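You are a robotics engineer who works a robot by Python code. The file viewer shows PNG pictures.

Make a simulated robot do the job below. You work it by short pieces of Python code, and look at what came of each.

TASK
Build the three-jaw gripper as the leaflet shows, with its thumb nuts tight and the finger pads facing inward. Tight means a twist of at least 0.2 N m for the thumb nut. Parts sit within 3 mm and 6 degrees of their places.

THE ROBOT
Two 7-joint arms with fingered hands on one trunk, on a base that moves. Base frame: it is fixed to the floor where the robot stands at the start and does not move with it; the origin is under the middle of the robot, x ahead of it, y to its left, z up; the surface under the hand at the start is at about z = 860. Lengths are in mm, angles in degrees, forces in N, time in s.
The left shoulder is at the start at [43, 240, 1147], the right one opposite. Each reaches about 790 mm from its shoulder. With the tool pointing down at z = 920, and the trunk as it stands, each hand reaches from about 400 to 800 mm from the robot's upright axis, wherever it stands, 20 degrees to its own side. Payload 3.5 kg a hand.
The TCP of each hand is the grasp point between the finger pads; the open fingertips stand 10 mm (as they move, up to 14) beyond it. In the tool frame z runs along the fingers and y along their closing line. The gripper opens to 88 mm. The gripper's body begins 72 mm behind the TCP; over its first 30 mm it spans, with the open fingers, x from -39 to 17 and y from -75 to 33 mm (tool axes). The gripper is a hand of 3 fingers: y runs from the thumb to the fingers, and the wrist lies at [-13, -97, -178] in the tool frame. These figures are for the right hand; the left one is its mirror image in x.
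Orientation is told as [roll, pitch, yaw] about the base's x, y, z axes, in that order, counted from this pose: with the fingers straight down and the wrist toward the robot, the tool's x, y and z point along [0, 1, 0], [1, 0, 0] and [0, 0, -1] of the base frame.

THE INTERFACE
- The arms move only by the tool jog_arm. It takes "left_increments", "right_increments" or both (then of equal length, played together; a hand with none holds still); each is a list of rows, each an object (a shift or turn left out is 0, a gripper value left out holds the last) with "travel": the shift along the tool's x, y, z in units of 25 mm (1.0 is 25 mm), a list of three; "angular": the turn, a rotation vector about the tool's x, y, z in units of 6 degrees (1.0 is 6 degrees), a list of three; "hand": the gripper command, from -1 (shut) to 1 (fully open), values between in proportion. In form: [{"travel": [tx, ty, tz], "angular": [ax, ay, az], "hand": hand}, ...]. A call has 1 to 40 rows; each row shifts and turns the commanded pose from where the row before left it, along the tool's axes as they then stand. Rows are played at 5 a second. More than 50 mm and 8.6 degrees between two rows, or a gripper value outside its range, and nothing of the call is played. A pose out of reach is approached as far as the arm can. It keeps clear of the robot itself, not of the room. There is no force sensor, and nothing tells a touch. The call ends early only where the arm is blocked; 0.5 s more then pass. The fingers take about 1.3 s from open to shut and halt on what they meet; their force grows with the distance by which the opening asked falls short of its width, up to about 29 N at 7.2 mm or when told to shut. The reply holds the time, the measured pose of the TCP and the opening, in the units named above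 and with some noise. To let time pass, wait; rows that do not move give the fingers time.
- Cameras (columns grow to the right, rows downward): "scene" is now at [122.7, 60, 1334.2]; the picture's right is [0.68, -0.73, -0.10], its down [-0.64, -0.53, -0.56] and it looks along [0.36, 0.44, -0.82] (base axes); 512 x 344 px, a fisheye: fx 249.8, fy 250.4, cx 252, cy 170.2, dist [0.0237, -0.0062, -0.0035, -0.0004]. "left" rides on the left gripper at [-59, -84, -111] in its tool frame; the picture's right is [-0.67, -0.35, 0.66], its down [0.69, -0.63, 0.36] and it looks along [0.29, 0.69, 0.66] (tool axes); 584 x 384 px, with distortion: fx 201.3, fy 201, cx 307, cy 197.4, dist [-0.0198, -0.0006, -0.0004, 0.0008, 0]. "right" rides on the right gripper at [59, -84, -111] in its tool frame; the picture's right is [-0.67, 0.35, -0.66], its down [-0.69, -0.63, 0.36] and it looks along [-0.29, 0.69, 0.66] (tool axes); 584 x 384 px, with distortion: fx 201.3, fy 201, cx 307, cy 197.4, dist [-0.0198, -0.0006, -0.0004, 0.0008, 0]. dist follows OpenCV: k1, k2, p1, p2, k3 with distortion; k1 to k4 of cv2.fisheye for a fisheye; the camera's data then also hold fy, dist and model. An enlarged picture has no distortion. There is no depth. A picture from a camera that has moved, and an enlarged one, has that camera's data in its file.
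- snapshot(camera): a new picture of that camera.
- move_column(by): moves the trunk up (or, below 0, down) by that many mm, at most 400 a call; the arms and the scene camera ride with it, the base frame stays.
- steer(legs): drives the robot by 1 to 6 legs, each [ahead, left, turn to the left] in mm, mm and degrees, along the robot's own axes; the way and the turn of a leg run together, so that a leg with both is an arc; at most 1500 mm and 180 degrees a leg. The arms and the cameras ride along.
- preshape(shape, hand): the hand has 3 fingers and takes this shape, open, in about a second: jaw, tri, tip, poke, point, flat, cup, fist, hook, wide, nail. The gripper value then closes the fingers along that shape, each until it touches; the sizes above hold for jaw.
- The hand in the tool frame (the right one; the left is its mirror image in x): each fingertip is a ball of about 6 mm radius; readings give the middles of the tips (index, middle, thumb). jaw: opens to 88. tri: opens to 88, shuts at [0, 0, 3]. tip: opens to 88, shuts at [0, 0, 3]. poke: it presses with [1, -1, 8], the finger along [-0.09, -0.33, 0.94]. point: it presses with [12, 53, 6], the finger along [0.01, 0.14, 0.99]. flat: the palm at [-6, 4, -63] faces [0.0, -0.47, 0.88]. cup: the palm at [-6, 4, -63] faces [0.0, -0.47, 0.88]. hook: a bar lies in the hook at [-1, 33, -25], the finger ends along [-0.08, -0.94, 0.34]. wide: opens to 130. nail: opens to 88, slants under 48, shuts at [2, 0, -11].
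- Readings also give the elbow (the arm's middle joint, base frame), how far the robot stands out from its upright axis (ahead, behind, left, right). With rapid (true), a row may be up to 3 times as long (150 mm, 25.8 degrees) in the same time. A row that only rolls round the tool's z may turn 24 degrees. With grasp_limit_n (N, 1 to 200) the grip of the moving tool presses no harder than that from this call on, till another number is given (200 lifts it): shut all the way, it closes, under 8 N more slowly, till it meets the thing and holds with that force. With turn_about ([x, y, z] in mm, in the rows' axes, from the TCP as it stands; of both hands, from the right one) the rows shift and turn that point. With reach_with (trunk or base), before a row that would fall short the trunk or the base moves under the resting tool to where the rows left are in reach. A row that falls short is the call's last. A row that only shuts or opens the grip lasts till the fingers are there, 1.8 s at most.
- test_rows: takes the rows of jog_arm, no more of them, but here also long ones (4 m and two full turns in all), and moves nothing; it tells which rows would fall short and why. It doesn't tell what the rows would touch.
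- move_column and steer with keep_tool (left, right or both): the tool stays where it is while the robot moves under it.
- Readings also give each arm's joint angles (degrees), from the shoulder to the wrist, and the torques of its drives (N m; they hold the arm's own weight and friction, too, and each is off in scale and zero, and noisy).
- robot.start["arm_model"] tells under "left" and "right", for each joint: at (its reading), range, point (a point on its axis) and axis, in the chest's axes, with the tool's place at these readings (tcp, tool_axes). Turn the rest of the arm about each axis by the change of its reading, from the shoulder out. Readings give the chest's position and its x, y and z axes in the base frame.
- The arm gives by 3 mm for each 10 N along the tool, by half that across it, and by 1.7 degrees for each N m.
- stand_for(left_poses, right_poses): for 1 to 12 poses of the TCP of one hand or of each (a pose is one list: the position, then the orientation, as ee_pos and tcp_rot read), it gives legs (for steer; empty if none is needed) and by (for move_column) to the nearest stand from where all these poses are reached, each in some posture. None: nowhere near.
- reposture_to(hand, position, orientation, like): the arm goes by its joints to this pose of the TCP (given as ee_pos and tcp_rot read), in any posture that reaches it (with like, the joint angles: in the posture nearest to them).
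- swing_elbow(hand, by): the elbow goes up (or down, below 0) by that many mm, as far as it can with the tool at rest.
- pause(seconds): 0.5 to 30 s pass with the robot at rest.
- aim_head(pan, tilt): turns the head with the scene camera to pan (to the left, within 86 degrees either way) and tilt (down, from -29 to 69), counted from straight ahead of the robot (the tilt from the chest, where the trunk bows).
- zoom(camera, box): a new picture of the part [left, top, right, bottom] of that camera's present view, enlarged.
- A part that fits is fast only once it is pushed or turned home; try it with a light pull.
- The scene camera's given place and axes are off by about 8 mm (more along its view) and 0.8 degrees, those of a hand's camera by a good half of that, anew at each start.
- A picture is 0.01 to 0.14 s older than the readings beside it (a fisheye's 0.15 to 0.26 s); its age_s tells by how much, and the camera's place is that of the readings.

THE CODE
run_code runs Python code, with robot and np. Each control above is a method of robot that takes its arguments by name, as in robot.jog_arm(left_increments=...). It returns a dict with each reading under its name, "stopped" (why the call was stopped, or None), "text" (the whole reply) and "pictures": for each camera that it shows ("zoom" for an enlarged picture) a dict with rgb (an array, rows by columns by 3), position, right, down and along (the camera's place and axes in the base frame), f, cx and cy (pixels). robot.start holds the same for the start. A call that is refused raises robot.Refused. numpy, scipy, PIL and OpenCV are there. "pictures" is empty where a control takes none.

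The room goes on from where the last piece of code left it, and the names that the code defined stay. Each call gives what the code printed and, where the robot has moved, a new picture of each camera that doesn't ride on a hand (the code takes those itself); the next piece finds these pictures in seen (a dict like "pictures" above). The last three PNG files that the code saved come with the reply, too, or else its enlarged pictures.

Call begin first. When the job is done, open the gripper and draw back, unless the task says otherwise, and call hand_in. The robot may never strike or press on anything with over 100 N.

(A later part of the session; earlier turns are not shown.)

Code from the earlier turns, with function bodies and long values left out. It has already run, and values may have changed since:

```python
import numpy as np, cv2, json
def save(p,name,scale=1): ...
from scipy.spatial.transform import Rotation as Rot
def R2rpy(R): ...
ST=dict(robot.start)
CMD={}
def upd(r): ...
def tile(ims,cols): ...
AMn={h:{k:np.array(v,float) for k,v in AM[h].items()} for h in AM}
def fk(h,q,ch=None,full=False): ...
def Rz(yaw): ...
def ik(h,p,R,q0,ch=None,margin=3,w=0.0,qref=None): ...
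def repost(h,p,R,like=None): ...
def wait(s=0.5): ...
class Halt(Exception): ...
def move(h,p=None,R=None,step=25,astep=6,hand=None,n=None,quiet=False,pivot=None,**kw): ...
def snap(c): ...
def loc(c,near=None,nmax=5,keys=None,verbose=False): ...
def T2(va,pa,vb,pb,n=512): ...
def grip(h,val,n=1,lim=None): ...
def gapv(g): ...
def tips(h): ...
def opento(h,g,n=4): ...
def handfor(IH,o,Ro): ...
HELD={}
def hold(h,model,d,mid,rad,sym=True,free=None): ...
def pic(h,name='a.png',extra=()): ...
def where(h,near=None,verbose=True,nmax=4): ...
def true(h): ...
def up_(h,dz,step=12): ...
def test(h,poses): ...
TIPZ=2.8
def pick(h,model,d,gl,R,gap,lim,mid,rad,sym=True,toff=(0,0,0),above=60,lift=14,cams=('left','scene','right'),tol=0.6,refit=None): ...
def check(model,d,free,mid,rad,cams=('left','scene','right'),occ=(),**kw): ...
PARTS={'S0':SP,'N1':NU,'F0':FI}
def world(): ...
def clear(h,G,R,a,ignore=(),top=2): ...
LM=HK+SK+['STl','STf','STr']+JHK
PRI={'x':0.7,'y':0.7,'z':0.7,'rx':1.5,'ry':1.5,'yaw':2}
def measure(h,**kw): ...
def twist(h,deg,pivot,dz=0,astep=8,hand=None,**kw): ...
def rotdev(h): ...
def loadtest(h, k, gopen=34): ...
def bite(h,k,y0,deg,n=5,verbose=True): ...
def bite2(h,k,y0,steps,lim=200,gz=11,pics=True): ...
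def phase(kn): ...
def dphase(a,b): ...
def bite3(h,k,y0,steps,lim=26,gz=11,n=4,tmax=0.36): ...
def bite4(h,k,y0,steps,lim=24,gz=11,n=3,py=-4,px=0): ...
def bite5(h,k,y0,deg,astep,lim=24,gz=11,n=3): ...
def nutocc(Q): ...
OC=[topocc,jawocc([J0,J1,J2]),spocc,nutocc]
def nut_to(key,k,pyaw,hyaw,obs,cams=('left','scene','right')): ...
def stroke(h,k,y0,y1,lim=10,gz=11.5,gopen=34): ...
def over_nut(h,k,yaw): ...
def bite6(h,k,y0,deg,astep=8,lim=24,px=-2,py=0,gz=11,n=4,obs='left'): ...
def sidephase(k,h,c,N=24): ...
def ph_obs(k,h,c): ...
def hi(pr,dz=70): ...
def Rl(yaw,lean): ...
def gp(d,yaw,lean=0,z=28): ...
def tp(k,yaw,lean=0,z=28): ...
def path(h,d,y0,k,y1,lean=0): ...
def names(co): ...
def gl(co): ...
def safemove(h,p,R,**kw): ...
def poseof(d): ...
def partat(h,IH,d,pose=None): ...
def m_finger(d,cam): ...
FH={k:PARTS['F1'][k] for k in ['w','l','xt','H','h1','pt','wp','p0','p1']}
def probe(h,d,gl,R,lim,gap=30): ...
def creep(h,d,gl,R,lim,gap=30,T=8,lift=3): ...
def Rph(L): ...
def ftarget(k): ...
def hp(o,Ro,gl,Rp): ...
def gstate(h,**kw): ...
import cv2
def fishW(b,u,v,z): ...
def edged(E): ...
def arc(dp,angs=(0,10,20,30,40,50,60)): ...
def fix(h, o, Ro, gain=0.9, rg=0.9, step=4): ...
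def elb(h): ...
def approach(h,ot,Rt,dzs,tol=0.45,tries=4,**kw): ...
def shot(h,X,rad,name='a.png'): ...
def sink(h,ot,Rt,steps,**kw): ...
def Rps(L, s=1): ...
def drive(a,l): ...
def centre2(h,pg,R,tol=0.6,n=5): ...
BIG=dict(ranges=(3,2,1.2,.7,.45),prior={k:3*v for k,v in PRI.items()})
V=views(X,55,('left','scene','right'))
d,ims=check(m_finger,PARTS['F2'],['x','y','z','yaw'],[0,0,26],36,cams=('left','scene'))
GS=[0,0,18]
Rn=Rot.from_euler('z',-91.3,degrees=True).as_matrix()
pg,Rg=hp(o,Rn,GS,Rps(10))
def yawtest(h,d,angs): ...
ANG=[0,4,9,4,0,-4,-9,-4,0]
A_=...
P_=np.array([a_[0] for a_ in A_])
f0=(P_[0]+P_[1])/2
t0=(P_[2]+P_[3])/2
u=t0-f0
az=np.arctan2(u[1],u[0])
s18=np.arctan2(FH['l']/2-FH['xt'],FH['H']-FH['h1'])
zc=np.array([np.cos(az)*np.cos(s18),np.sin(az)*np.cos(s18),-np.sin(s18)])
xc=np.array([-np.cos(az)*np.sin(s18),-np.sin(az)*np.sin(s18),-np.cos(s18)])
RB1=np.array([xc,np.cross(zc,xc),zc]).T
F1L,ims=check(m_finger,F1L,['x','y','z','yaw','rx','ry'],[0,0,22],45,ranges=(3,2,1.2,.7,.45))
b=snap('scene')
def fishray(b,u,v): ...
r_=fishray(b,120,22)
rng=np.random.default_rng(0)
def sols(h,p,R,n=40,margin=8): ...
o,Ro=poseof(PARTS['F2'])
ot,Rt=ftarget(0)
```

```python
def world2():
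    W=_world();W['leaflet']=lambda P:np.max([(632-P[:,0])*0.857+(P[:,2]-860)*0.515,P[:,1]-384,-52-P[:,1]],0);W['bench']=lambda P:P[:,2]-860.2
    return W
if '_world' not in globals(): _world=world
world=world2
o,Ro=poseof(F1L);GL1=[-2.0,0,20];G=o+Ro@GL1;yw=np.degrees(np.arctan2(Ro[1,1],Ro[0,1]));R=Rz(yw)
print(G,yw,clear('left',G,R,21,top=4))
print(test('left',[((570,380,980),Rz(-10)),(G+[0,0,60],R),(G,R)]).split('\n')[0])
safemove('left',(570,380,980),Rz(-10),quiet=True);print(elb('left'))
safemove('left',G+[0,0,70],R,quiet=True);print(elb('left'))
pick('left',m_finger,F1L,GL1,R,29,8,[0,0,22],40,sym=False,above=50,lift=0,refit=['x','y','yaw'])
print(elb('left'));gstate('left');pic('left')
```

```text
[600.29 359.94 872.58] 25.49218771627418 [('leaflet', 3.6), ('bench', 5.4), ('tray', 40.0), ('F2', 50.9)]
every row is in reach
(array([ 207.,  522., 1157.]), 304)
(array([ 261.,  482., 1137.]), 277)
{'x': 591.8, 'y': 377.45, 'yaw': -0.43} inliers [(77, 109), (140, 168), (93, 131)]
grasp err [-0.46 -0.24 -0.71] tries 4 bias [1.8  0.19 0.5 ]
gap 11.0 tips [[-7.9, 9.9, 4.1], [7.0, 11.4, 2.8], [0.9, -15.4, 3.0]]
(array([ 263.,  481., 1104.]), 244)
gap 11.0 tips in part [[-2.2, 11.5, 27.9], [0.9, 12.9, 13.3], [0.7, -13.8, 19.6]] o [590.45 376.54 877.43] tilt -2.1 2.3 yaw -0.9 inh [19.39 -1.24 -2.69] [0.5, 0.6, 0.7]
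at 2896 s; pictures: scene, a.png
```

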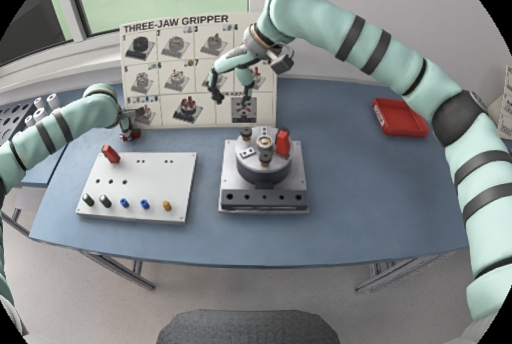

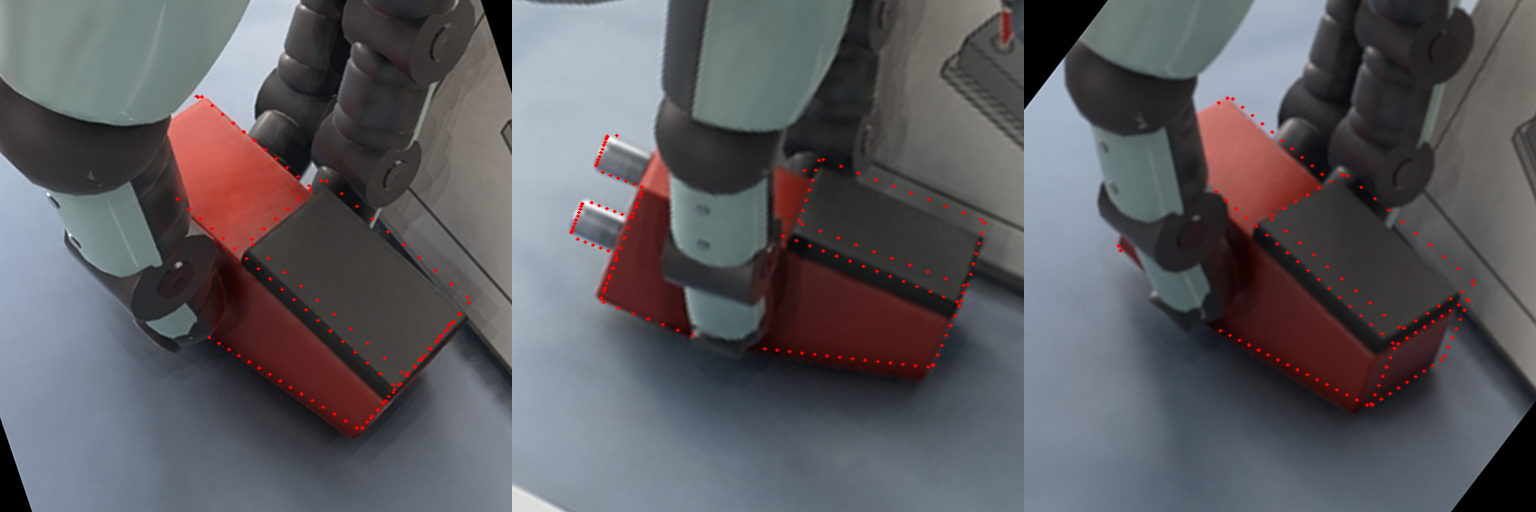

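```python
def rel(h):
    H=HELD[h];return np.degrees(Rot.from_matrix(H['IH'][1]@H['R00'].T).as_rotvec())
def mon(h,tag='',**kw):
    dd=measure(h,verbose=False,**dict(BIG,**kw));H=HELD[h];o2,R2=poseof(dd)
    print(tag,'gap',ST[h+'_finger_gap'],'tips',ST[h+'_fingertips'],'rot in hand',rel(h),'inh',H['IH'][0],[round(a/max(b_,1),1) for a,b_ in dd['_inl']])
    if ST[h+'_finger_gap']<4: raise Halt('lost')
    return dd
H=HELD['left'];H['R00']=CMD['left'][1].T@poseof(F1L)[1]
mon('left','held');mon('left','held')
up_('left',3.5,step=2);mon('left','up')
move('left',CMD['left'][0]+[-18,-8,0],step=4,quiet=True);mon('left','away')
wait(2);mon('left','wait')
pic('left')
```

```text
held gap 11.0 tips [[-7.9, 9.9, 4.1], [7.0, 11.4, 2.8], [0.9, -15.4, 3.0]] rot in hand [-0.1  -0.37  4.35] inh [19.85  0.08 -1.78] [0.5, 0.9, 0.8]
held gap 11.0 tips [[-7.9, 9.9, 4.1], [7.0, 11.4, 2.8], [0.9, -15.4, 3.0]] rot in hand [-0.11 -0.25  4.23] inh [19.78 -0.11 -1.84] [0.5, 0.9, 0.8]
up gap 12.7 tips [[-7.9, 9.9, 4.1], [7.0, 11.4, 2.8], [-1.0, -14.4, 1.8]] rot in hand [2.38 1.79 1.96] inh [19.68 -1.35 -2.8 ] [0.9, 0.9]
away gap 12.1 tips [[-7.9, 9.9, 4.1], [7.0, 11.4, 2.8], [-0.5, -15.1, 1.7]] rot in hand [1.32 2.32 2.86] inh [18.19 -0.86 -3.74] [0.7, 0.9, 0.8]
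wait gap 12.1 tips [[-7.9, 9.9, 4.1], [7.0, 11.4, 2.8], [-0.5, -15.1, 1.7]] rot in hand [1.24 2.51 2.79] inh [18.04 -1.15 -4.08] [0.6, 0.9, 0.8]
at 2902 s; pictures: scene, a.png
```

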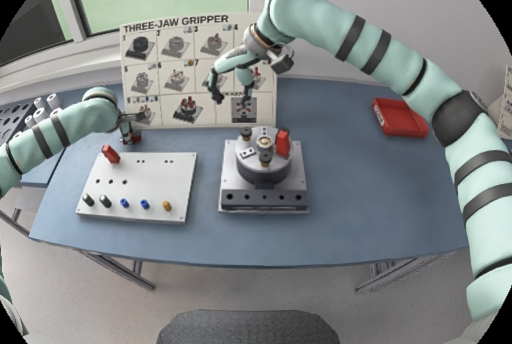

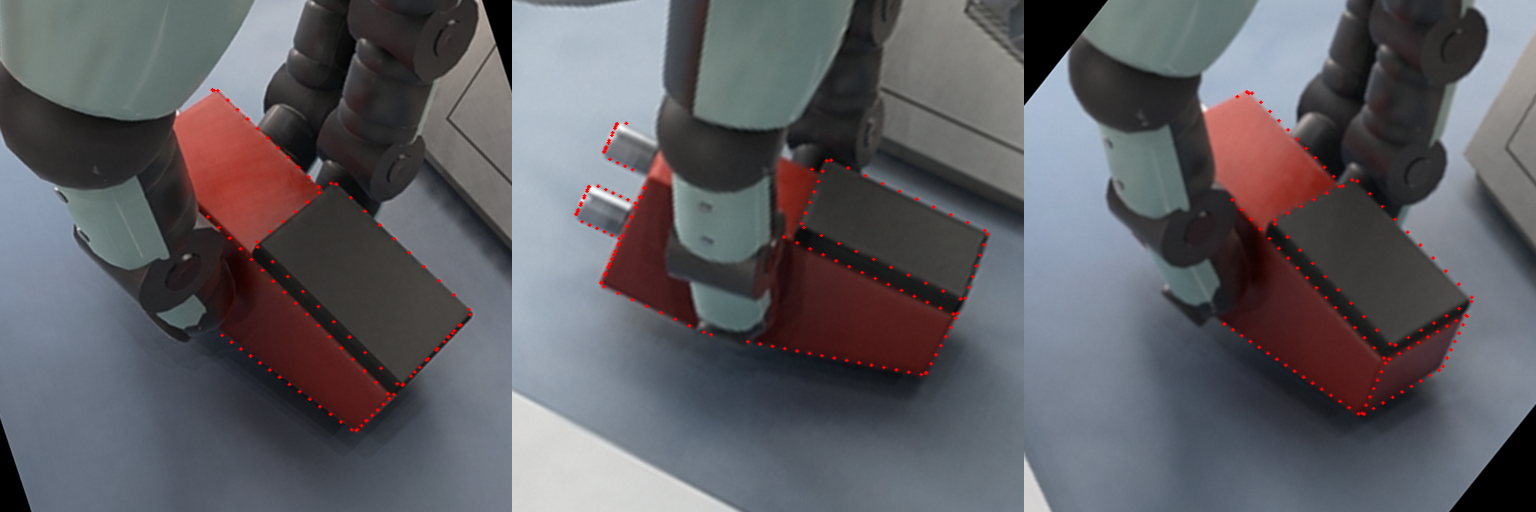

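```python
up_('left',2.5,step=2);z_=CMD['left'][0][2];print(HELD['left']['d']['z'])
for (x_,y_,yw_,st) in [(578,300,0,8),(578,230,-25,10),(578,340,20,15),(578,240,-20,15),(578,330,15,20),(578,250,-25,20),(578,340,20,25),(578,300,0,10)]:
    safemove('left',(x_,y_,z_),Rz(yw_),step=st,astep=6,quiet=True);mon('left',str((y_,yw_)))
print(elb('left'))
pic('left')
```

```text
881.0801631702233
(300, 0) gap 12.2 tips [[-7.9, 9.9, 4.1], [8.1, 12.0, 3.5], [-0.5, -15.1, 1.7]] rot in hand [0.66 0.93 2.96] inh [18.18 -2.28 -3.02] [0.6, 0.9, 0.8]
(230, -25) gap 11.9 tips [[-7.9, 9.9, 4.1], [8.1, 12.0, 3.5], [1.2, -14.2, 3.3]] rot in hand [0.85 1.13 4.03] inh [18.38 -0.57 -3.26] [0.8, 0.9, 1.0]
(340, 20) gap 11.9 tips [[-7.9, 9.9, 4.1], [8.1, 12.0, 3.5], [1.2, -14.2, 3.3]] rot in hand [0.82 1.15 4.24] inh [18.42 -0.96 -3.8 ] [0.7, 1.0, 0.6]
(240, -20) gap 11.8 tips [[-7.9, 9.9, 4.1], [8.1, 12.0, 3.5], [-0.5, -15.1, 3.8]] rot in hand [0.09 0.71 3.49] inh [18.13 -0.69 -2.96] [0.9, 0.9, 1.0]
(330, 15) gap 11.2 tips [[-7.9, 9.9, 4.1], [7.4, 12.5, 4.3], [0.6, -15.6, 3.1]] rot in hand [1.39 0.24 4.89] inh [19.96  0.57 -2.02] [0.5, 0.9, 0.8]
(250, -25) gap 11.2 tips [[-7.9, 9.9, 4.1], [7.4, 12.5, 4.3], [0.6, -15.6, 3.1]] rot in hand [1.2  0.02 3.67] inh [18.31 -0.07 -2.08] [0.9, 0.9, 0.9]
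(340, 20) gap 11.1 tips [[-7.9, 9.9, 4.1], [7.4, 12.2, 4.5], [0.6, -15.6, 3.1]] rot in hand [ 1.47 -0.08  3.56] inh [18.65 -0.69 -2.84] [0.7, 0.9, 0.7]
(300, 0) gap 11.1 tips [[-7.0, 10.8, 3.7], [7.4, 12.2, 4.5], [0.2, -15.0, 2.0]] rot in hand [3.95 1.05 2.12] inh [19.61 -0.58 -3.98] [0.6, 0.8, 0.8]
(array([ 256.,  488., 1110.]), 250)
at 2922 s; pictures: scene, a.png
```

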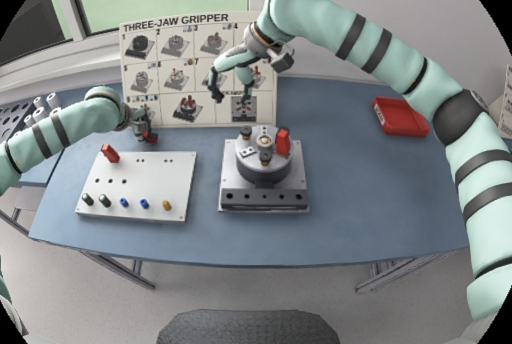

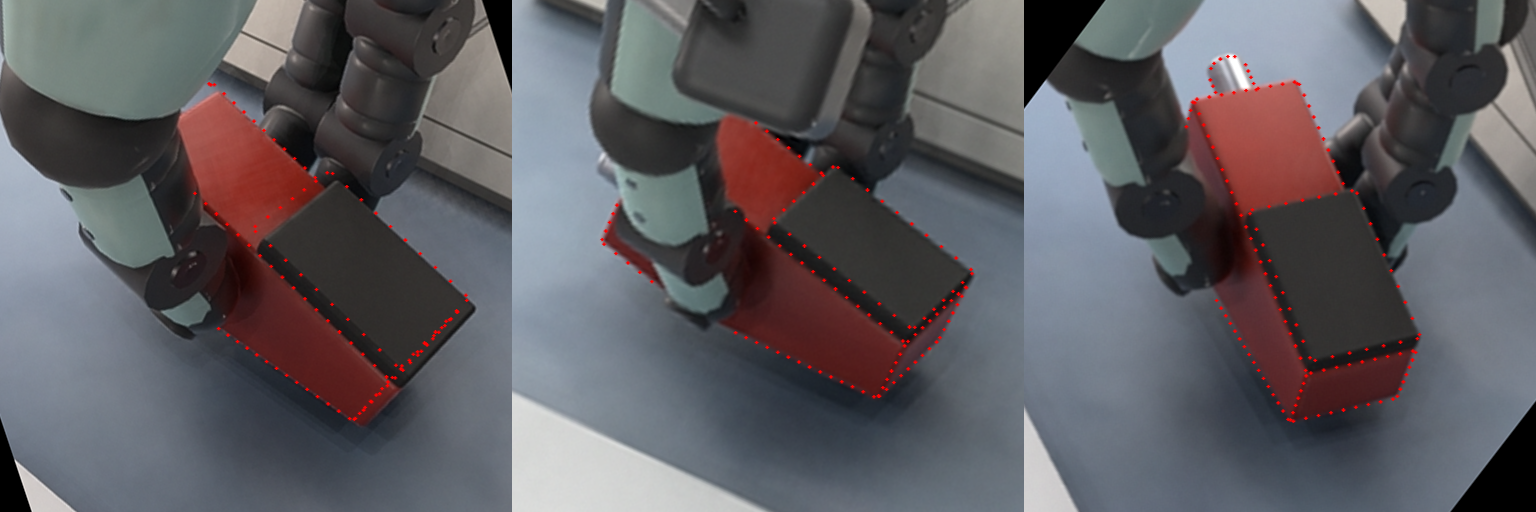

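```python
def setdown(h,zrest,tol=0.4):
    dd=measure(h,verbose=False,**BIG);o2,R2=poseof(dd)
    Pc=np.array([[x,y,z] for x,z in [(12.27,18.4),(1.4,51.6),(12.27,0)] for y in (-8.85,8.85)]);low=(o2+Pc@R2.T)[:,2].min();print('lowest',low)
    up_(h,zrest-low,step=2)
safemove('left',(575,245,z_),Rz(0),step=10,quiet=True);setdown('left',860.0)
opento('left',29,n=3);wait()
F1L,ims=check(m_finger,HELD['left']['d'],['x','y','z','yaw','rx','ry'],[0,0,22],40,ranges=(3,2,1.2,.7,.45))
o,Ro=poseof(F1L);G=o+Ro@GL1;yw=np.degrees(np.arctan2(Ro[1,1],Ro[0,1]));R=Rz(yw);print(G,yw)
move('left',G-R@[0,0,TIPZ],R,step=3,quiet=True);centre2('left',G-R@[0,0,TIPZ],R,tol=0.8,n=3)
def pinch(h,g,lim=200):
    g0=ST[h+'_finger_gap'];n=max(1,int((g0-g)//4))
    upd(robot.jog_arm(**{h+'_increments':[{'hand':gapv(x)} for x in np.linspace(g0,g,n+1)[1:]]},grasp_limit_n=lim));wait()
pinch('left',15.2);loc('left',G,nmax=4);hold('left',m_finger,F1L,[0,0,22],40,False);H=HELD['left'];H['R00']=CMD['left'][1].T@Ro
mon('left','held');up_('left',4,step=2);mon('left','up');wait(2);mon('left','wait')
pic('left')
```

```text
lowest 865.2239979662276
{'x': 574.62, 'y': 263.06, 'z': 878.18, 'yaw': -30.57, 'rx': -0.37, 'ry': 0.11} inliers [(94, 117), (88, 108), (135, 160)]
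[573.1  243.46 873.98] -4.41788244608237
  e [-0.18  0.31  0.49] rot [-0.03 -0.08 -0.21]
held gap 18.0 tips [[-6.8, 15.4, 2.8], [6.3, 13.9, 2.6], [-0.1, -12.3, 2.2]] rot in hand [ 0.96 -0.37 -2.47] inh [19.17  0.43 -0.46] [0.8, 0.8, 0.9]
up gap 17.2 tips [[-7.6, 15.1, 2.4], [6.3, 13.9, 2.6], [-0.6, -12.2, 2.0]] rot in hand [ 0.32 -1.4  -2.1 ] inh [19.22  0.87  0.92] [0.8, 0.8, 0.8]
wait gap 15.7 tips [[-7.6, 15.1, 2.4], [6.7, 14.3, 3.1], [0.2, -12.3, 2.4]] rot in hand [ 1.35  0.63 -2.51] inh [19.44  1.06  0.98] [0.8, 0.6, 0.8]
at 2935 s; pictures: scene, a.png
```

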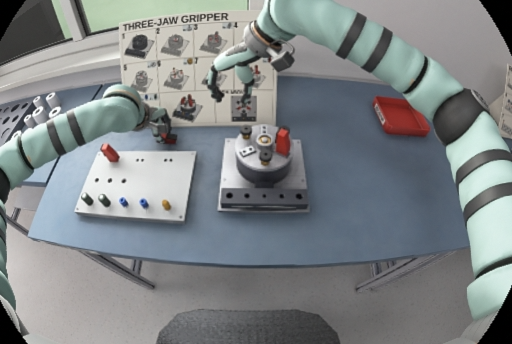

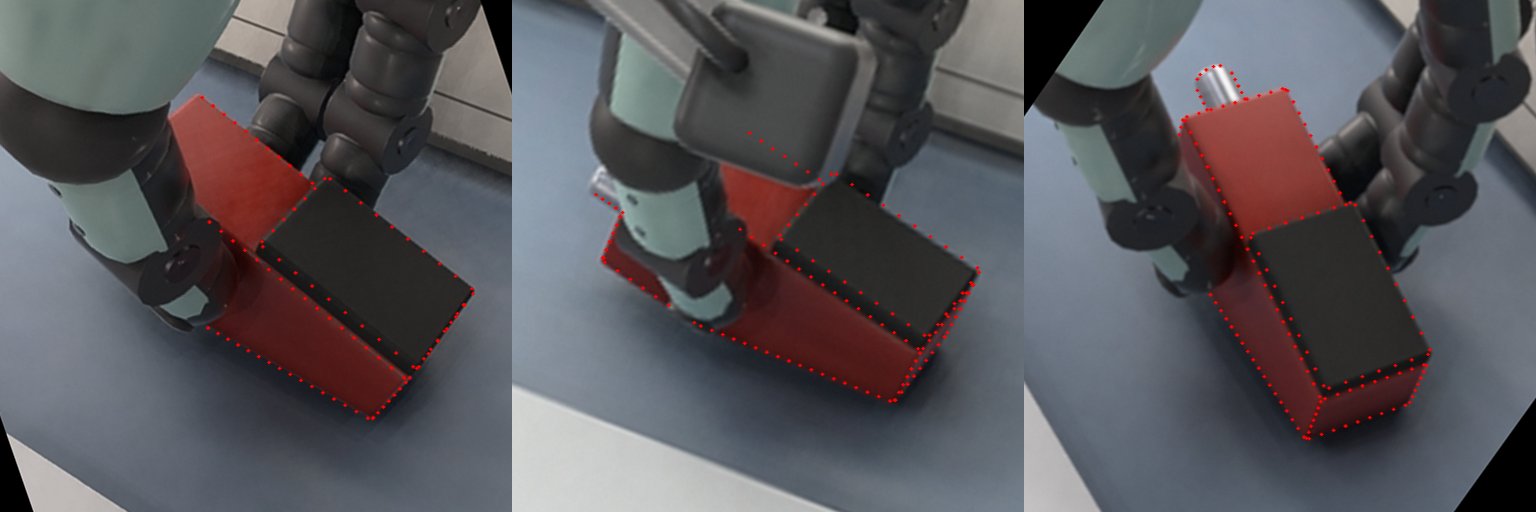

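```python
for i in range(2): wait(2);mon('left','wait')
up_('left',3,step=2);z_=CMD['left'][0][2];print(HELD['left']['d']['z'])
for (x_,y_,yw_,st) in [(578,300,10,8),(578,230,-25,10),(578,340,20,15),(578,240,-20,20),(578,330,15,25),(575,243,0,10)]:
    safemove('left',(x_,y_,z_),Rz(yw_),step=st,astep=6,quiet=True);mon('left',str((y_,yw_)))
pic('left')
```

```text
wait gap 16.2 tips [[-7.3, 14.4, 3.0], [8.2, 13.3, 2.8], [0.2, -12.7, 1.9]] rot in hand [ 1.14  2.15 -3.73] inh [19.17 -0.08  0.2 ] [0.7, 0.7, 0.8]
wait gap 16.6 tips [[-8.1, 14.0, 3.1], [6.9, 13.0, 2.9], [-0.7, -12.6, 2.1]] rot in hand [ 1.96  1.64 -3.52] inh [19.28  0.12  0.7 ] [0.8, 0.8, 0.9]
879.4345373133407
(300, 10) gap 16.5 tips [[-6.1, 14.2, 4.0], [8.5, 13.0, 3.4], [-0.4, -14.2, 1.6]] rot in hand [ 4.31  7.92 -5.02] inh [19.6  -0.91 -1.33] [0.9, 0.9, 0.8]
(230, -25) gap 14.6 tips [[-7.0, 15.2, 3.3], [7.4, 13.3, 3.5], [-1.2, -15.2, 2.7]] rot in hand [ 0.51  7.61 -3.82] inh [19.22 -1.38 -1.  ] [0.8, 0.9, 0.9]
(340, 20) gap 17.3 tips [[-7.0, 15.2, 3.3], [7.0, 13.0, 3.4], [-1.2, -13.2, 2.3]] rot in hand [ 3.26  7.12 -4.26] inh [19.74 -0.86 -0.71] [0.8, 0.9]
(240, -20) gap 13.7 tips [[-6.4, 14.4, 4.4], [6.4, 12.7, 4.0], [-0.1, -14.2, 2.8]] rot in hand [ 1.47  2.44 -2.64] inh [19.19 -0.18  1.32] [0.7, 0.8, 0.9]
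(330, 15) gap 14.0 tips [[-7.3, 14.8, 4.5], [8.4, 13.5, 2.6], [0.3, -13.3, 2.8]] rot in hand [ 1.02  7.17 -3.55] inh [20.47 -0.74  0.23] [0.9, 0.9]
(243, 0) gap 14.7 tips [[-6.8, 14.2, 2.7], [7.2, 13.3, 2.9], [-1.7, -12.4, 2.5]] rot in hand [ 1.88  7.05 -5.5 ] inh [19.11 -0.89 -0.5 ] [0.8, 0.8, 0.8]
at 2956 s; pictures: scene, a.png
```

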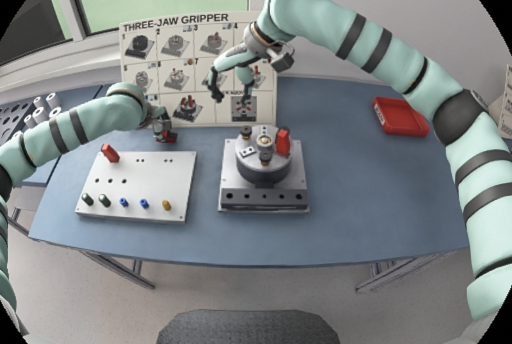

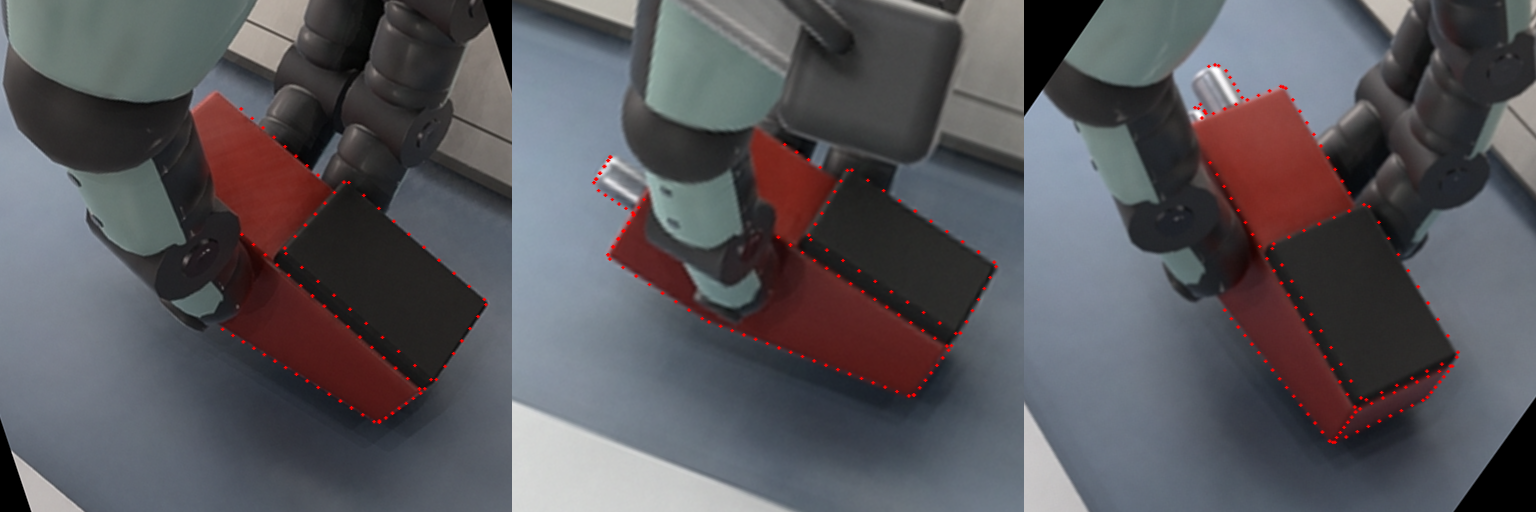

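```python
dd=measure('left',verbose=False,**BIG);o2,R2=poseof(dd)
Pc=np.array([[x,y,z] for x,z in [(12.27,18.4),(1.4,51.6),(12.27,0)] for y in (-8.85,8.85)]);zz=(o2+Pc@R2.T)[:,2];print(zz)
up_('left',860.2-zz[:2].mean(),step=2);opento('left',29,n=3);wait();up_('left',90,step=10)
F1L,ims=check(m_finger,dict(F1L),['x','y','z','yaw','rx','ry'],[0,0,22],40,ranges=(4,3,2,1.2,.7,.45))
safemove('right',(500,-190,1030),Rz(60),quiet=True)
safemove('left',(430,300,1080),Rz(-60),quiet=True);print(elb('left'),ST['left_joint angles'])
S_=[s for s in sols('left',np.array([430,300,1080.]),Rz(-140),n=30) if s[0][5]>0]
for s in sorted(S_,key=lambda s:s[1][2]): print(s)
save(tile(ims,3),'a.png')
```

```text
[867.02 866.7  862.   861.68 875.19 874.87]
{'x': 575.31, 'y': 263.15, 'z': 876.99, 'yaw': -22.97, 'rx': -0.88, 'ry': 0.28} inliers [(145, 156), (148, 184), (145, 168)]
(array([ 146.,  545., 1215.]), 377) [65.1, 96.0, -40.8, 114.3, 140.0, -74.2, -3.4]
([77, 68, -44, 85, -117, 153, 24], [271, 478, 1166], 10)
([81, 71, -52, 85, -107, 146, 28], [266, 480, 1184], 18)
([82, 71, -52, 85, -106, 145, 28], [266, 481, 1186], 19)
([85, 73, -59, 86, -100, 140, 29], [262, 481, 1199], 23)
([99, 76, -80, 86, -86, 129, 30], [255, 478, 1239], 34)
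([99, 76, -81, 86, -86, 129, 30], [254, 478, 1241], 35)
([103, 76, -86, 86, -82, 126, 30], [253, 475, 1250], 37)
([104, 76, -87, 86, -82, 126, 30], [253, 475, 1252], 38)
([104, 76, -87, 86, -82, 126, 30], [253, 475, 1252], 38)
([106, 76, -91, 86, -80, 124, 29], [252, 473, 1259], 39)
([106, 76, -91, 86, -80, 125, 29], [252, 473, 1259], 39)
([132, 3, 131, 85, -12, 156, -79], [314, 148, 1297], 8)
([132, 3, 131, 85, -12, 156, -79], [314, 148, 1297], 8)
([135, 6, 138, 85, -7, 145, -67], [308, 159, 1317], 9)
at 2969 s; pictures: scene, a.png
```

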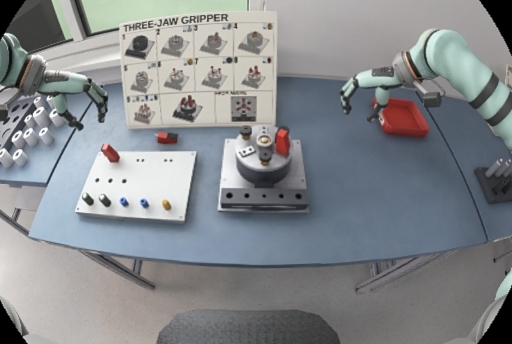

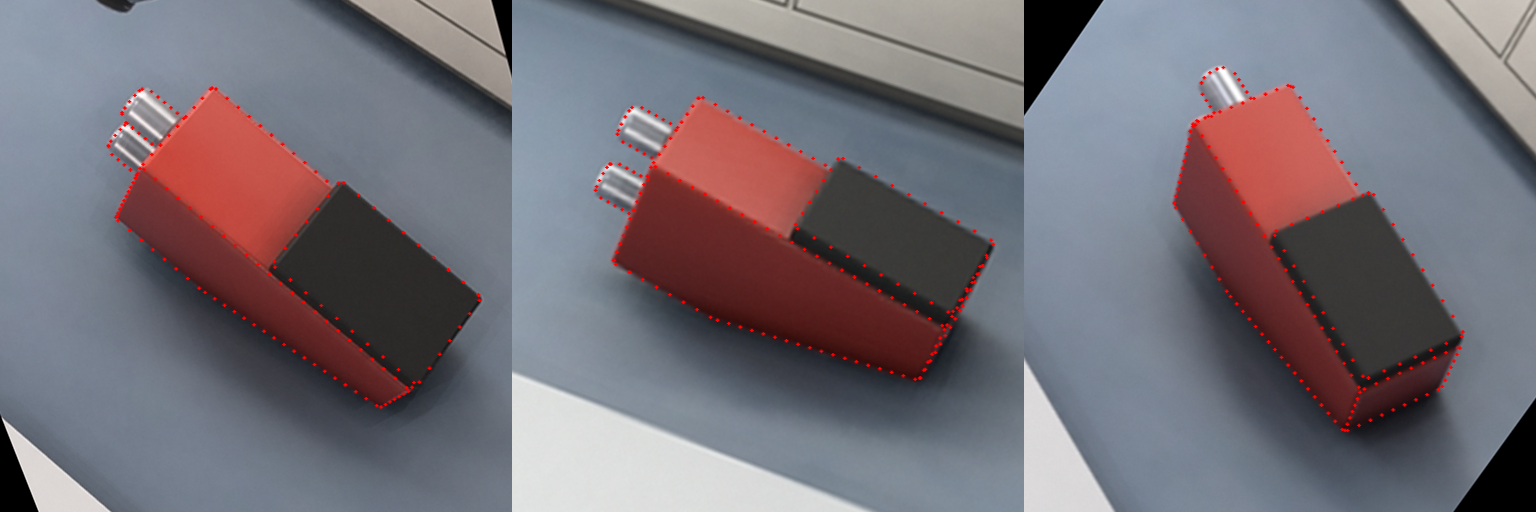

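```python
def sweep(h,q0,q1,n=13):
    PT_=np.array([[0,0,10],[-59 if h=='left' else 59,-84,-111],[0,50,-20]])
    for t in np.linspace(0,1,n):
        p,R,pts,_=fk(h,np.array(q0)*(1-t)+np.array(q1)*t,full=True);print('%.2f'%t,[np.round(p+R@x).astype(int).tolist() for x in PT_[:2]],'wrist',np.round(pts[5]).astype(int),'elbow',np.round(pts[3]).astype(int))
QF=[95,75,-75,86,-89,131,30]
sweep('left',ST['left_joint angles'],QF)
```

```text
0.00 [[426, 298, 1073], [332, 341, 1193]] wrist [ 387  388 1260] elbow [ 149  542 1215]
0.08 [[498, 302, 1093], [371, 331, 1183]] wrist [ 398  389 1258] elbow [ 158  540 1212]
0.17 [[559, 305, 1131], [409, 324, 1181]] wrist [ 410  389 1256] elbow [ 168  537 1210]
0.25 [[598, 299, 1181], [441, 320, 1185]] wrist [ 421  388 1254] elbow [ 177  533 1209]
0.33 [[614, 280, 1229], [463, 314, 1192]] wrist [ 432  386 1252] elbow [ 187  529 1208]
0.42 [[606, 249, 1263], [475, 308, 1196]] wrist [ 443  384 1250] elbow [ 196  525 1209]
0.50 [[581, 213, 1274], [478, 303, 1193]] wrist [ 454  381 1249] elbow [ 206  520 1209]
0.58 [[547, 182, 1256], [476, 304, 1183]] wrist [ 465  377 1248] elbow [ 215  514 1211]
0.67 [[512, 167, 1215], [472, 313, 1169]] wrist [ 475  373 1248] elbow [ 224  508 1213]
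0.75 [[482, 174, 1163], [468, 332, 1158]] wrist [ 485  368 1248] elbow [ 233  501 1216]
0.83 [[459, 204, 1113], [465, 357, 1155]] wrist [ 495  363 1249] elbow [ 242  494 1219]
0.92 [[442, 250, 1079], [462, 382, 1165]] wrist [ 504  357 1250] elbow [ 250  487 1224]
1.00 [[429, 299, 1065], [457, 398, 1186]] wrist [ 513  351 1252] elbow [ 257  479 1228]
at 2969 s; pictures: none, as the robot has not moved
```

```python
repost('left',np.array([430,300,1080.]),Rz(-140),like=QF);print(elb('left'))
d,ims=check(m_finger,PARTS['F2'],['x','y','z','yaw'],[0,0,26],36);PARTS['F2']=d
o,Ro=poseof(d);ot,Rt=ftarget(0)
for L,gl_ in [(15,[0,0,19.5]),(20,[0,0,19.5]),(25,[0,0,19])]:
    a=hp(o,Ro,gl_,Rps(L,-1));b=hp(ot,Rt,gl_,Rps(L,-1));Rm=Rot.from_matrix([a[1],b[1]]).mean().as_matrix()
    print(L,test('left',[hi(a,70),a,hi(a,25),((480,200,925),Rm),((500,130,1000),b[1]),hi(b,45),b]).split('\n')[0][:300])
    print('   pick',clear('left',o+Ro@gl_,a[1],21,ignore=('F2',),top=2),'place',clear('left',ot+Rt@gl_,b[1],15,top=3),'open',clear('left',ot+Rt@gl_,b[1],19,top=3))
save(tile(ims,3),'a.png')
```

```text
left pos [ 430.6  300.1 1079.6] rot [  -0.2   -0.1 -140. ] gap 29.1 q [96, 76, -75, 86, -89, 131, 31] t 2972.9
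(array([ 257.,  480., 1231.]), 371)
{'x': 502.24, 'y': 366.52, 'z': 877.95, 'yaw': -90.58} inliers [(93, 150), (137, 146), (120, 147)]
15 every row is in reach
   pick [('tray', 10.6), ('bench', 28.5)] place [('N1', 4.2), ('N0', 11.2), ('jaw0', 12.3)] open [('N1', 2.3), ('N0', 8.6), ('studr', 12.6)]
20 every row is in reach
   pick [('tray', 10.1), ('bench', 28.0)] place [('N1', 4.9), ('N0', 11.5), ('jaw0', 11.7)] open [('N1', 2.9), ('N0', 8.7), ('studr', 13.3)]
25 left hand would fall short: row 9, 10 (row 9: the arm is stretched; short by 4.0 mm and 0.0 degrees; the last pose is in reach with the trunk moved by -150.0 mm; with reach_with the robot looks for a place from which the rows are in reach)
   pick [('tray', 9.2), ('bench', 27.1)] place [('N1', 5.2), ('jaw0', 10.7), ('N0', 11.6)] open [('N1', 3.2), ('N0', 8.8), ('jaw0', 12.6)]
at 2973 s; pictures: scene, a.png
```

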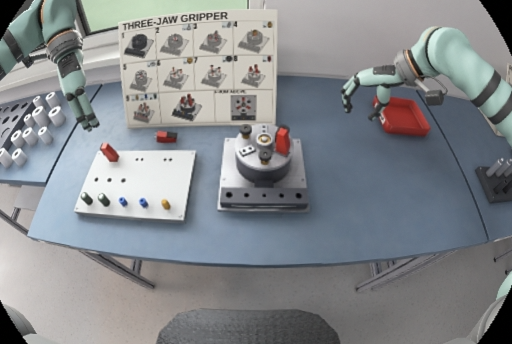

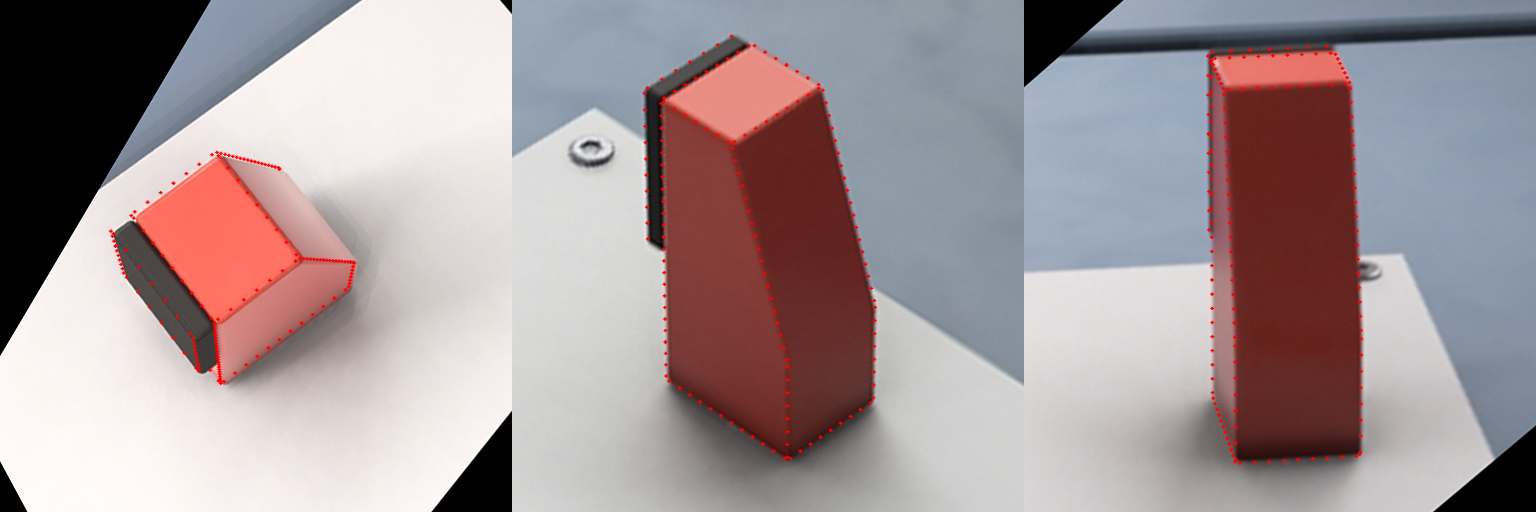

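```python
safemove('right',(575,-165,965),Rz(95),quiet=True);print(elb('right'))
d,ims=check(m_finger,PARTS['F2'],['x','y','z','yaw'],[0,0,26],36,cams=('scene','right'));o,Ro=poseof(d)
GS=[0,0,20];pg,Rg=hp(o,Ro,GS,Rps(20,-1))
safemove('left',pg+[0,0,75],Rg,quiet=True);print(elb('left'),ST['left_joint angles'])
move('left',pg+[0,0,20],step=10,quiet=True);p,_=where('left',pg);move('left',pg-(p-CMD['left'][0])*0.8,step=5,quiet=True)
d,ims=check(m_finger,d,['x','y','z','yaw'],[0,0,26],36);o,Ro=poseof(d);pg,Rg=hp(o,Ro,GS,Rps(20,-1));PARTS['F2']=d
ok=centre2('left',pg,Rg,tol=0.8,n=6)
def grab(h,d,lim,mid=[0,0,20],rad=38):
    grip(h,-1,lim=lim);wait();loc(h,poseof(d)[0],nmax=4);hold(h,m_finger,dict(d,rx=d.get('rx',0),ry=d.get('ry',0)),mid,rad,False);HELD[h]['R00']=CMD[h][1].T@poseof(d)[1]
    dd=gstate(h,**BIG);o2,R2=poseof(dd);return (tips(h)-o2)@R2
T=grab('left',d,8)
if abs(T[:2,0].mean())<1.3:
    up_('left',5,step=2.5);mon('left');up_('left',7,step=2.5);gstate('left')
pic('left')
```

```text
(array([ 324., -355., 1113.]), 253)
{'x': 501.99, 'y': 366.19, 'z': 878.17, 'yaw': -91.11} inliers [(126, 146), (137, 149)]
(array([ 331.,  375., 1227.]), 367) [106.5, 50.1, -113.8, 61.6, -117.1, 144.3, -28.4]
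left true [506.3  364.46 919.65] true-cmd [ 4.36 -0.78 -1.11] dt [ 1.41  0.65 -0.07] rot [-20.19  -0.3  178.91]
{'x': 502.09, 'y': 366.54, 'z': 879.02, 'yaw': -91.01} inliers [(106, 136), (43, 47), (138, 149)]
  e [ 0.14 -0.12 -0.71] rot [ 0.02  0.24 -0.12]
gap 13.2 tips in part [[-7.0, -10.7, 21.4], [5.6, -10.9, 15.8], [0.6, 15.3, 18.8]] o [500.75 366.39 879.17] tilt -0.6 -0.8 yaw -89.9 inh [ 6.57  1.34 20.87] [0.8, 0.8, 0.9]
 gap 13.1 tips [[-7.2, 12.6, 3.4], [6.6, 12.4, 4.2], [0.1, -13.6, 2.9]] rot in hand [ 1.48  1.13 -1.6 ] inh [ 6.41  0.88 20.36] [0.8, 0.8, 0.9]
gap 13.7 tips in part [[-6.9, -10.9, 20.6], [5.9, -10.9, 15.5], [0.0, 15.2, 17.9]] o [501.42 366.31 892.33] tilt 1.6 -0.8 yaw -90.4 inh [ 5.73  1.27 20.6 ] [0.8, 0.8, 0.9]
at 2987 s; pictures: scene, a.png
```

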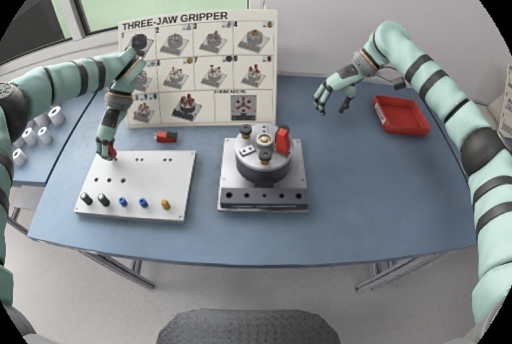

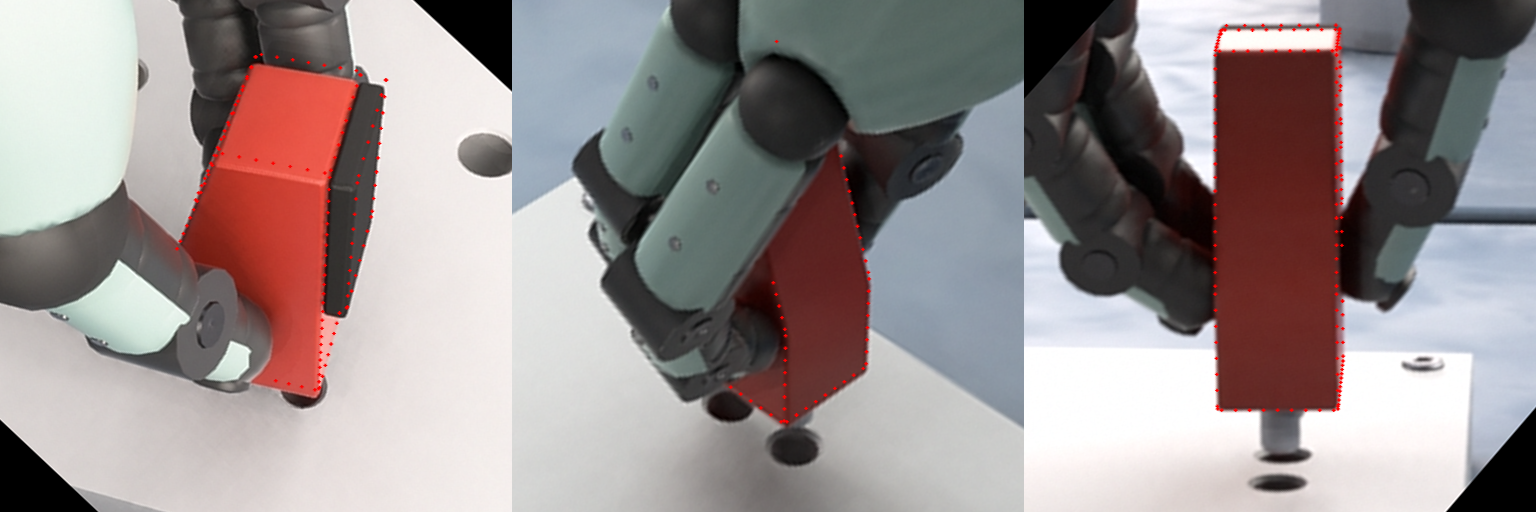

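```python
del PARTS['F2']
for k in ('JH0o','JH0i'): LM.remove(k)
H=HELD['left'];ot,Rt=ftarget(0)
p,R=handfor(H['IH'],[490,185,897],Rot.from_euler('z',-20,degrees=True).as_matrix());safemove('left',p,R,step=12,astep=5,quiet=True);mon('left');print(elb('left'))
p,R=handfor(H['IH'],[520,125,972],Rt);safemove('left',p,R,step=10,astep=4,quiet=True)
if ST['left_finger_gap']<5: raise Halt('lost')
p,R=handfor(H['IH'],[ot[0],ot[1],972],Rt);safemove('left',p,R,step=12,astep=4,quiet=True)
dd=mon('left',occ=OC,ranges=(5,3,2,1.2,.7,.45));print(poseof(dd)[0]-ot,dd['rx'],dd['ry'],dd['yaw'],elb('left'),ST['left_joint angles'])
pic('left')
```

```text
gap 12.6 tips [[-8.6, 12.5, 4.0], [8.1, 12.7, 3.6], [0.3, -13.5, 3.7]] rot in hand [ 1.94  1.45 -2.01] inh [ 6.6  -0.17 20.7 ] [0.8, 0.7, 0.6]
(array([ 333.,  384., 1100.]), 240)
 gap 14.3 tips [[-6.9, 12.5, 3.2], [8.1, 12.7, 3.6], [-0.5, -14.1, 3.1]] rot in hand [ 0.8  -0.47 -0.94] inh [ 6.15  0.09 20.69] [0.7, 0.9, 0.8]
[ 2.22 -1.88 37.2 ] -1.24263974532744 1.9891857902455112 -2.2667235701267914 (array([ 359.,  216., 1146.]), 286) [94.7, 15.4, -58.2, 29.1, -96.2, 109.1, 91.3]
at 2997 s; pictures: scene, a.png
```

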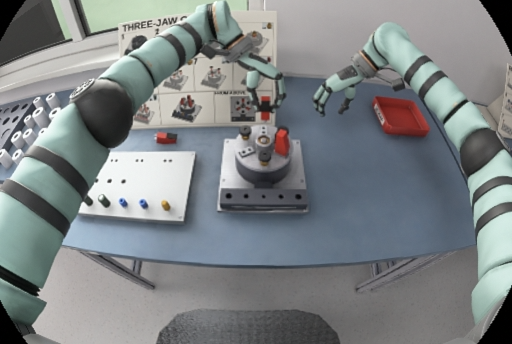

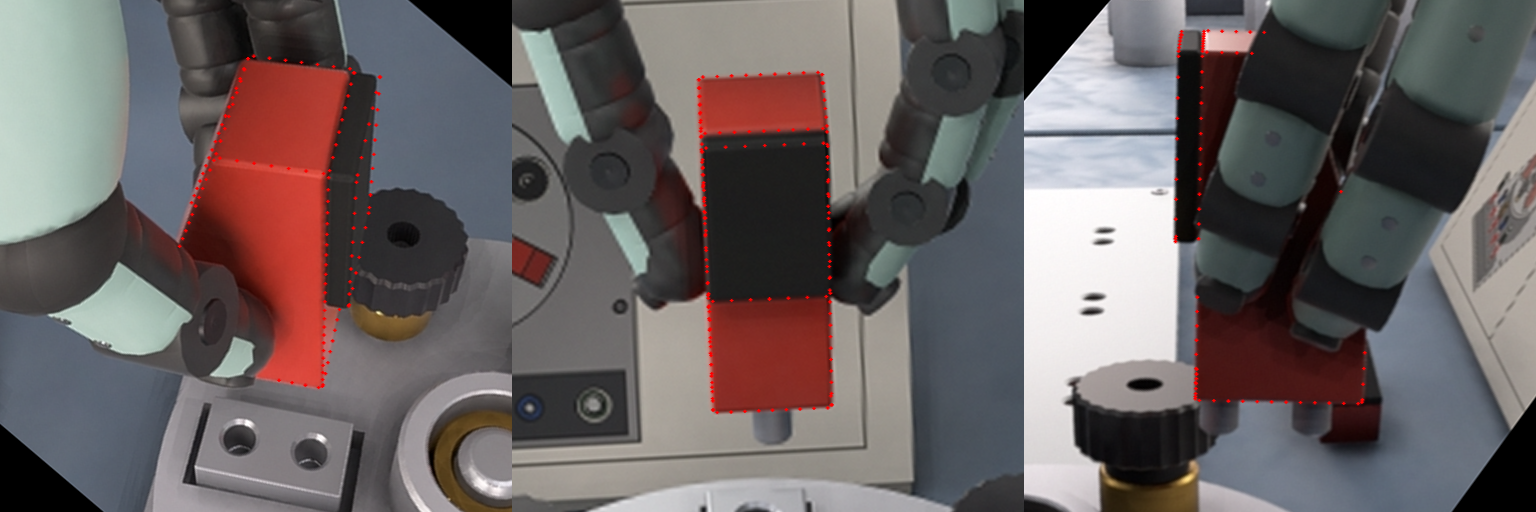

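```python
fix('left',ot+[0,0,16],Rt,step=6);dd=measure('left',verbose=False,occ=OC,**BIG);print(poseof(dd)[0]-ot,dd['rx'],dd['ry'],dd['yaw'],dd['_inl'])
dd=approach('left',ot,Rt,[10.5],tol=0.55,tries=4,occ=OC)
shot('left',ot+[0,0,10],24)
```

```text
[-0.81  0.55 14.67] -0.724834814647123 0.5162376853748896 -1.335051844842722 [(95, 133), (144, 149), (76, 81)]
dz 10.5 err [-0.33  0.11 -0.14] rot [-0.27  0.09  0.11] inh [ 6.31  0.18 20.8 ] gap 14.3 [0.7, 1.0, 0.8]
at 3000 s; pictures: scene, a.png
```

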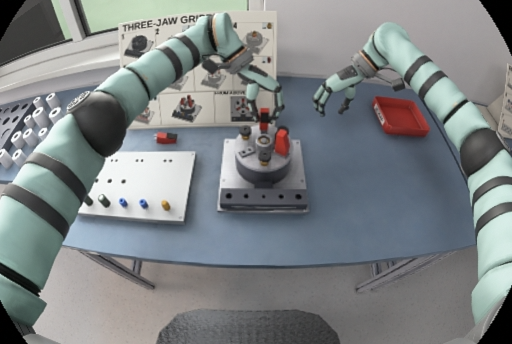

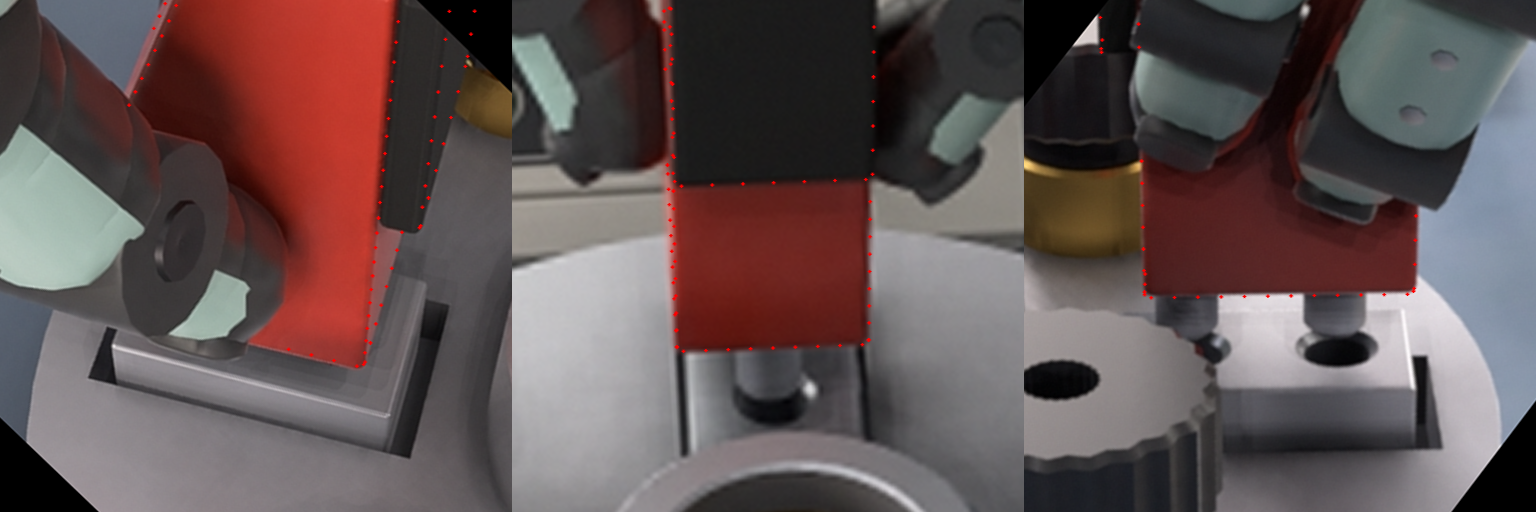

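```python
dd=sink('left',ot,Rt,[4.5,3.2],occ=OC)
if dd['z']-ot[2]<3.6:
    dd=sink('left',ot,Rt,[max(0.5,dd['z']-ot[2]-0.2)],occ=OC)
    opento('left',25,n=3);wait()
    move('left',CMD['left'][0]-CMD['left'][1][:,2]*8,step=3,quiet=True);opento('left',32,n=2)
    move('left',CMD['left'][0]-CMD['left'][1][:,2]*12+[0,0,30],step=8,quiet=True)
d0_,ims=check(m_finger,dd,['x','y','z','rx','ry','yaw'],[0,0,20],36,occ=OC,ranges=(2,1.2,.7,.45));print(poseof(d0_)[0]-ot)
save(tile(ims,3),'a.png')
```

```text
down 4.5 went 4.4 off [-0.26 -0.11  5.91] rot [-0.34 -0.22  0.59] inh [ 6.37  0.07 20.47] gap 14.4 [0.8, 1.0, 0.9]
down 3.2 went 3.3 off [-0.26  0.35  2.62] rot [-1.6  -3.74  0.43] inh [ 7.54  0.48 20.46] gap 13.2 [0.8, 1.0, 0.9]
down 2.421835483561881 went 1.3 off [-0.23  0.22  1.34] rot [-1.   -4.14  0.38] inh [ 7.85  0.53 20.55] gap 13.5 [0.8, 1.0, 0.9]
{'x': 539.9, 'y': -9.16, 'z': 937.22, 'rx': -0.54, 'ry': -4.96, 'yaw': -2.27} inliers [(58, 123), (132, 152), (58, 128)]
[ 0.61 -0.16  1.1 ]
at 3010 s; pictures: scene, a.png
```

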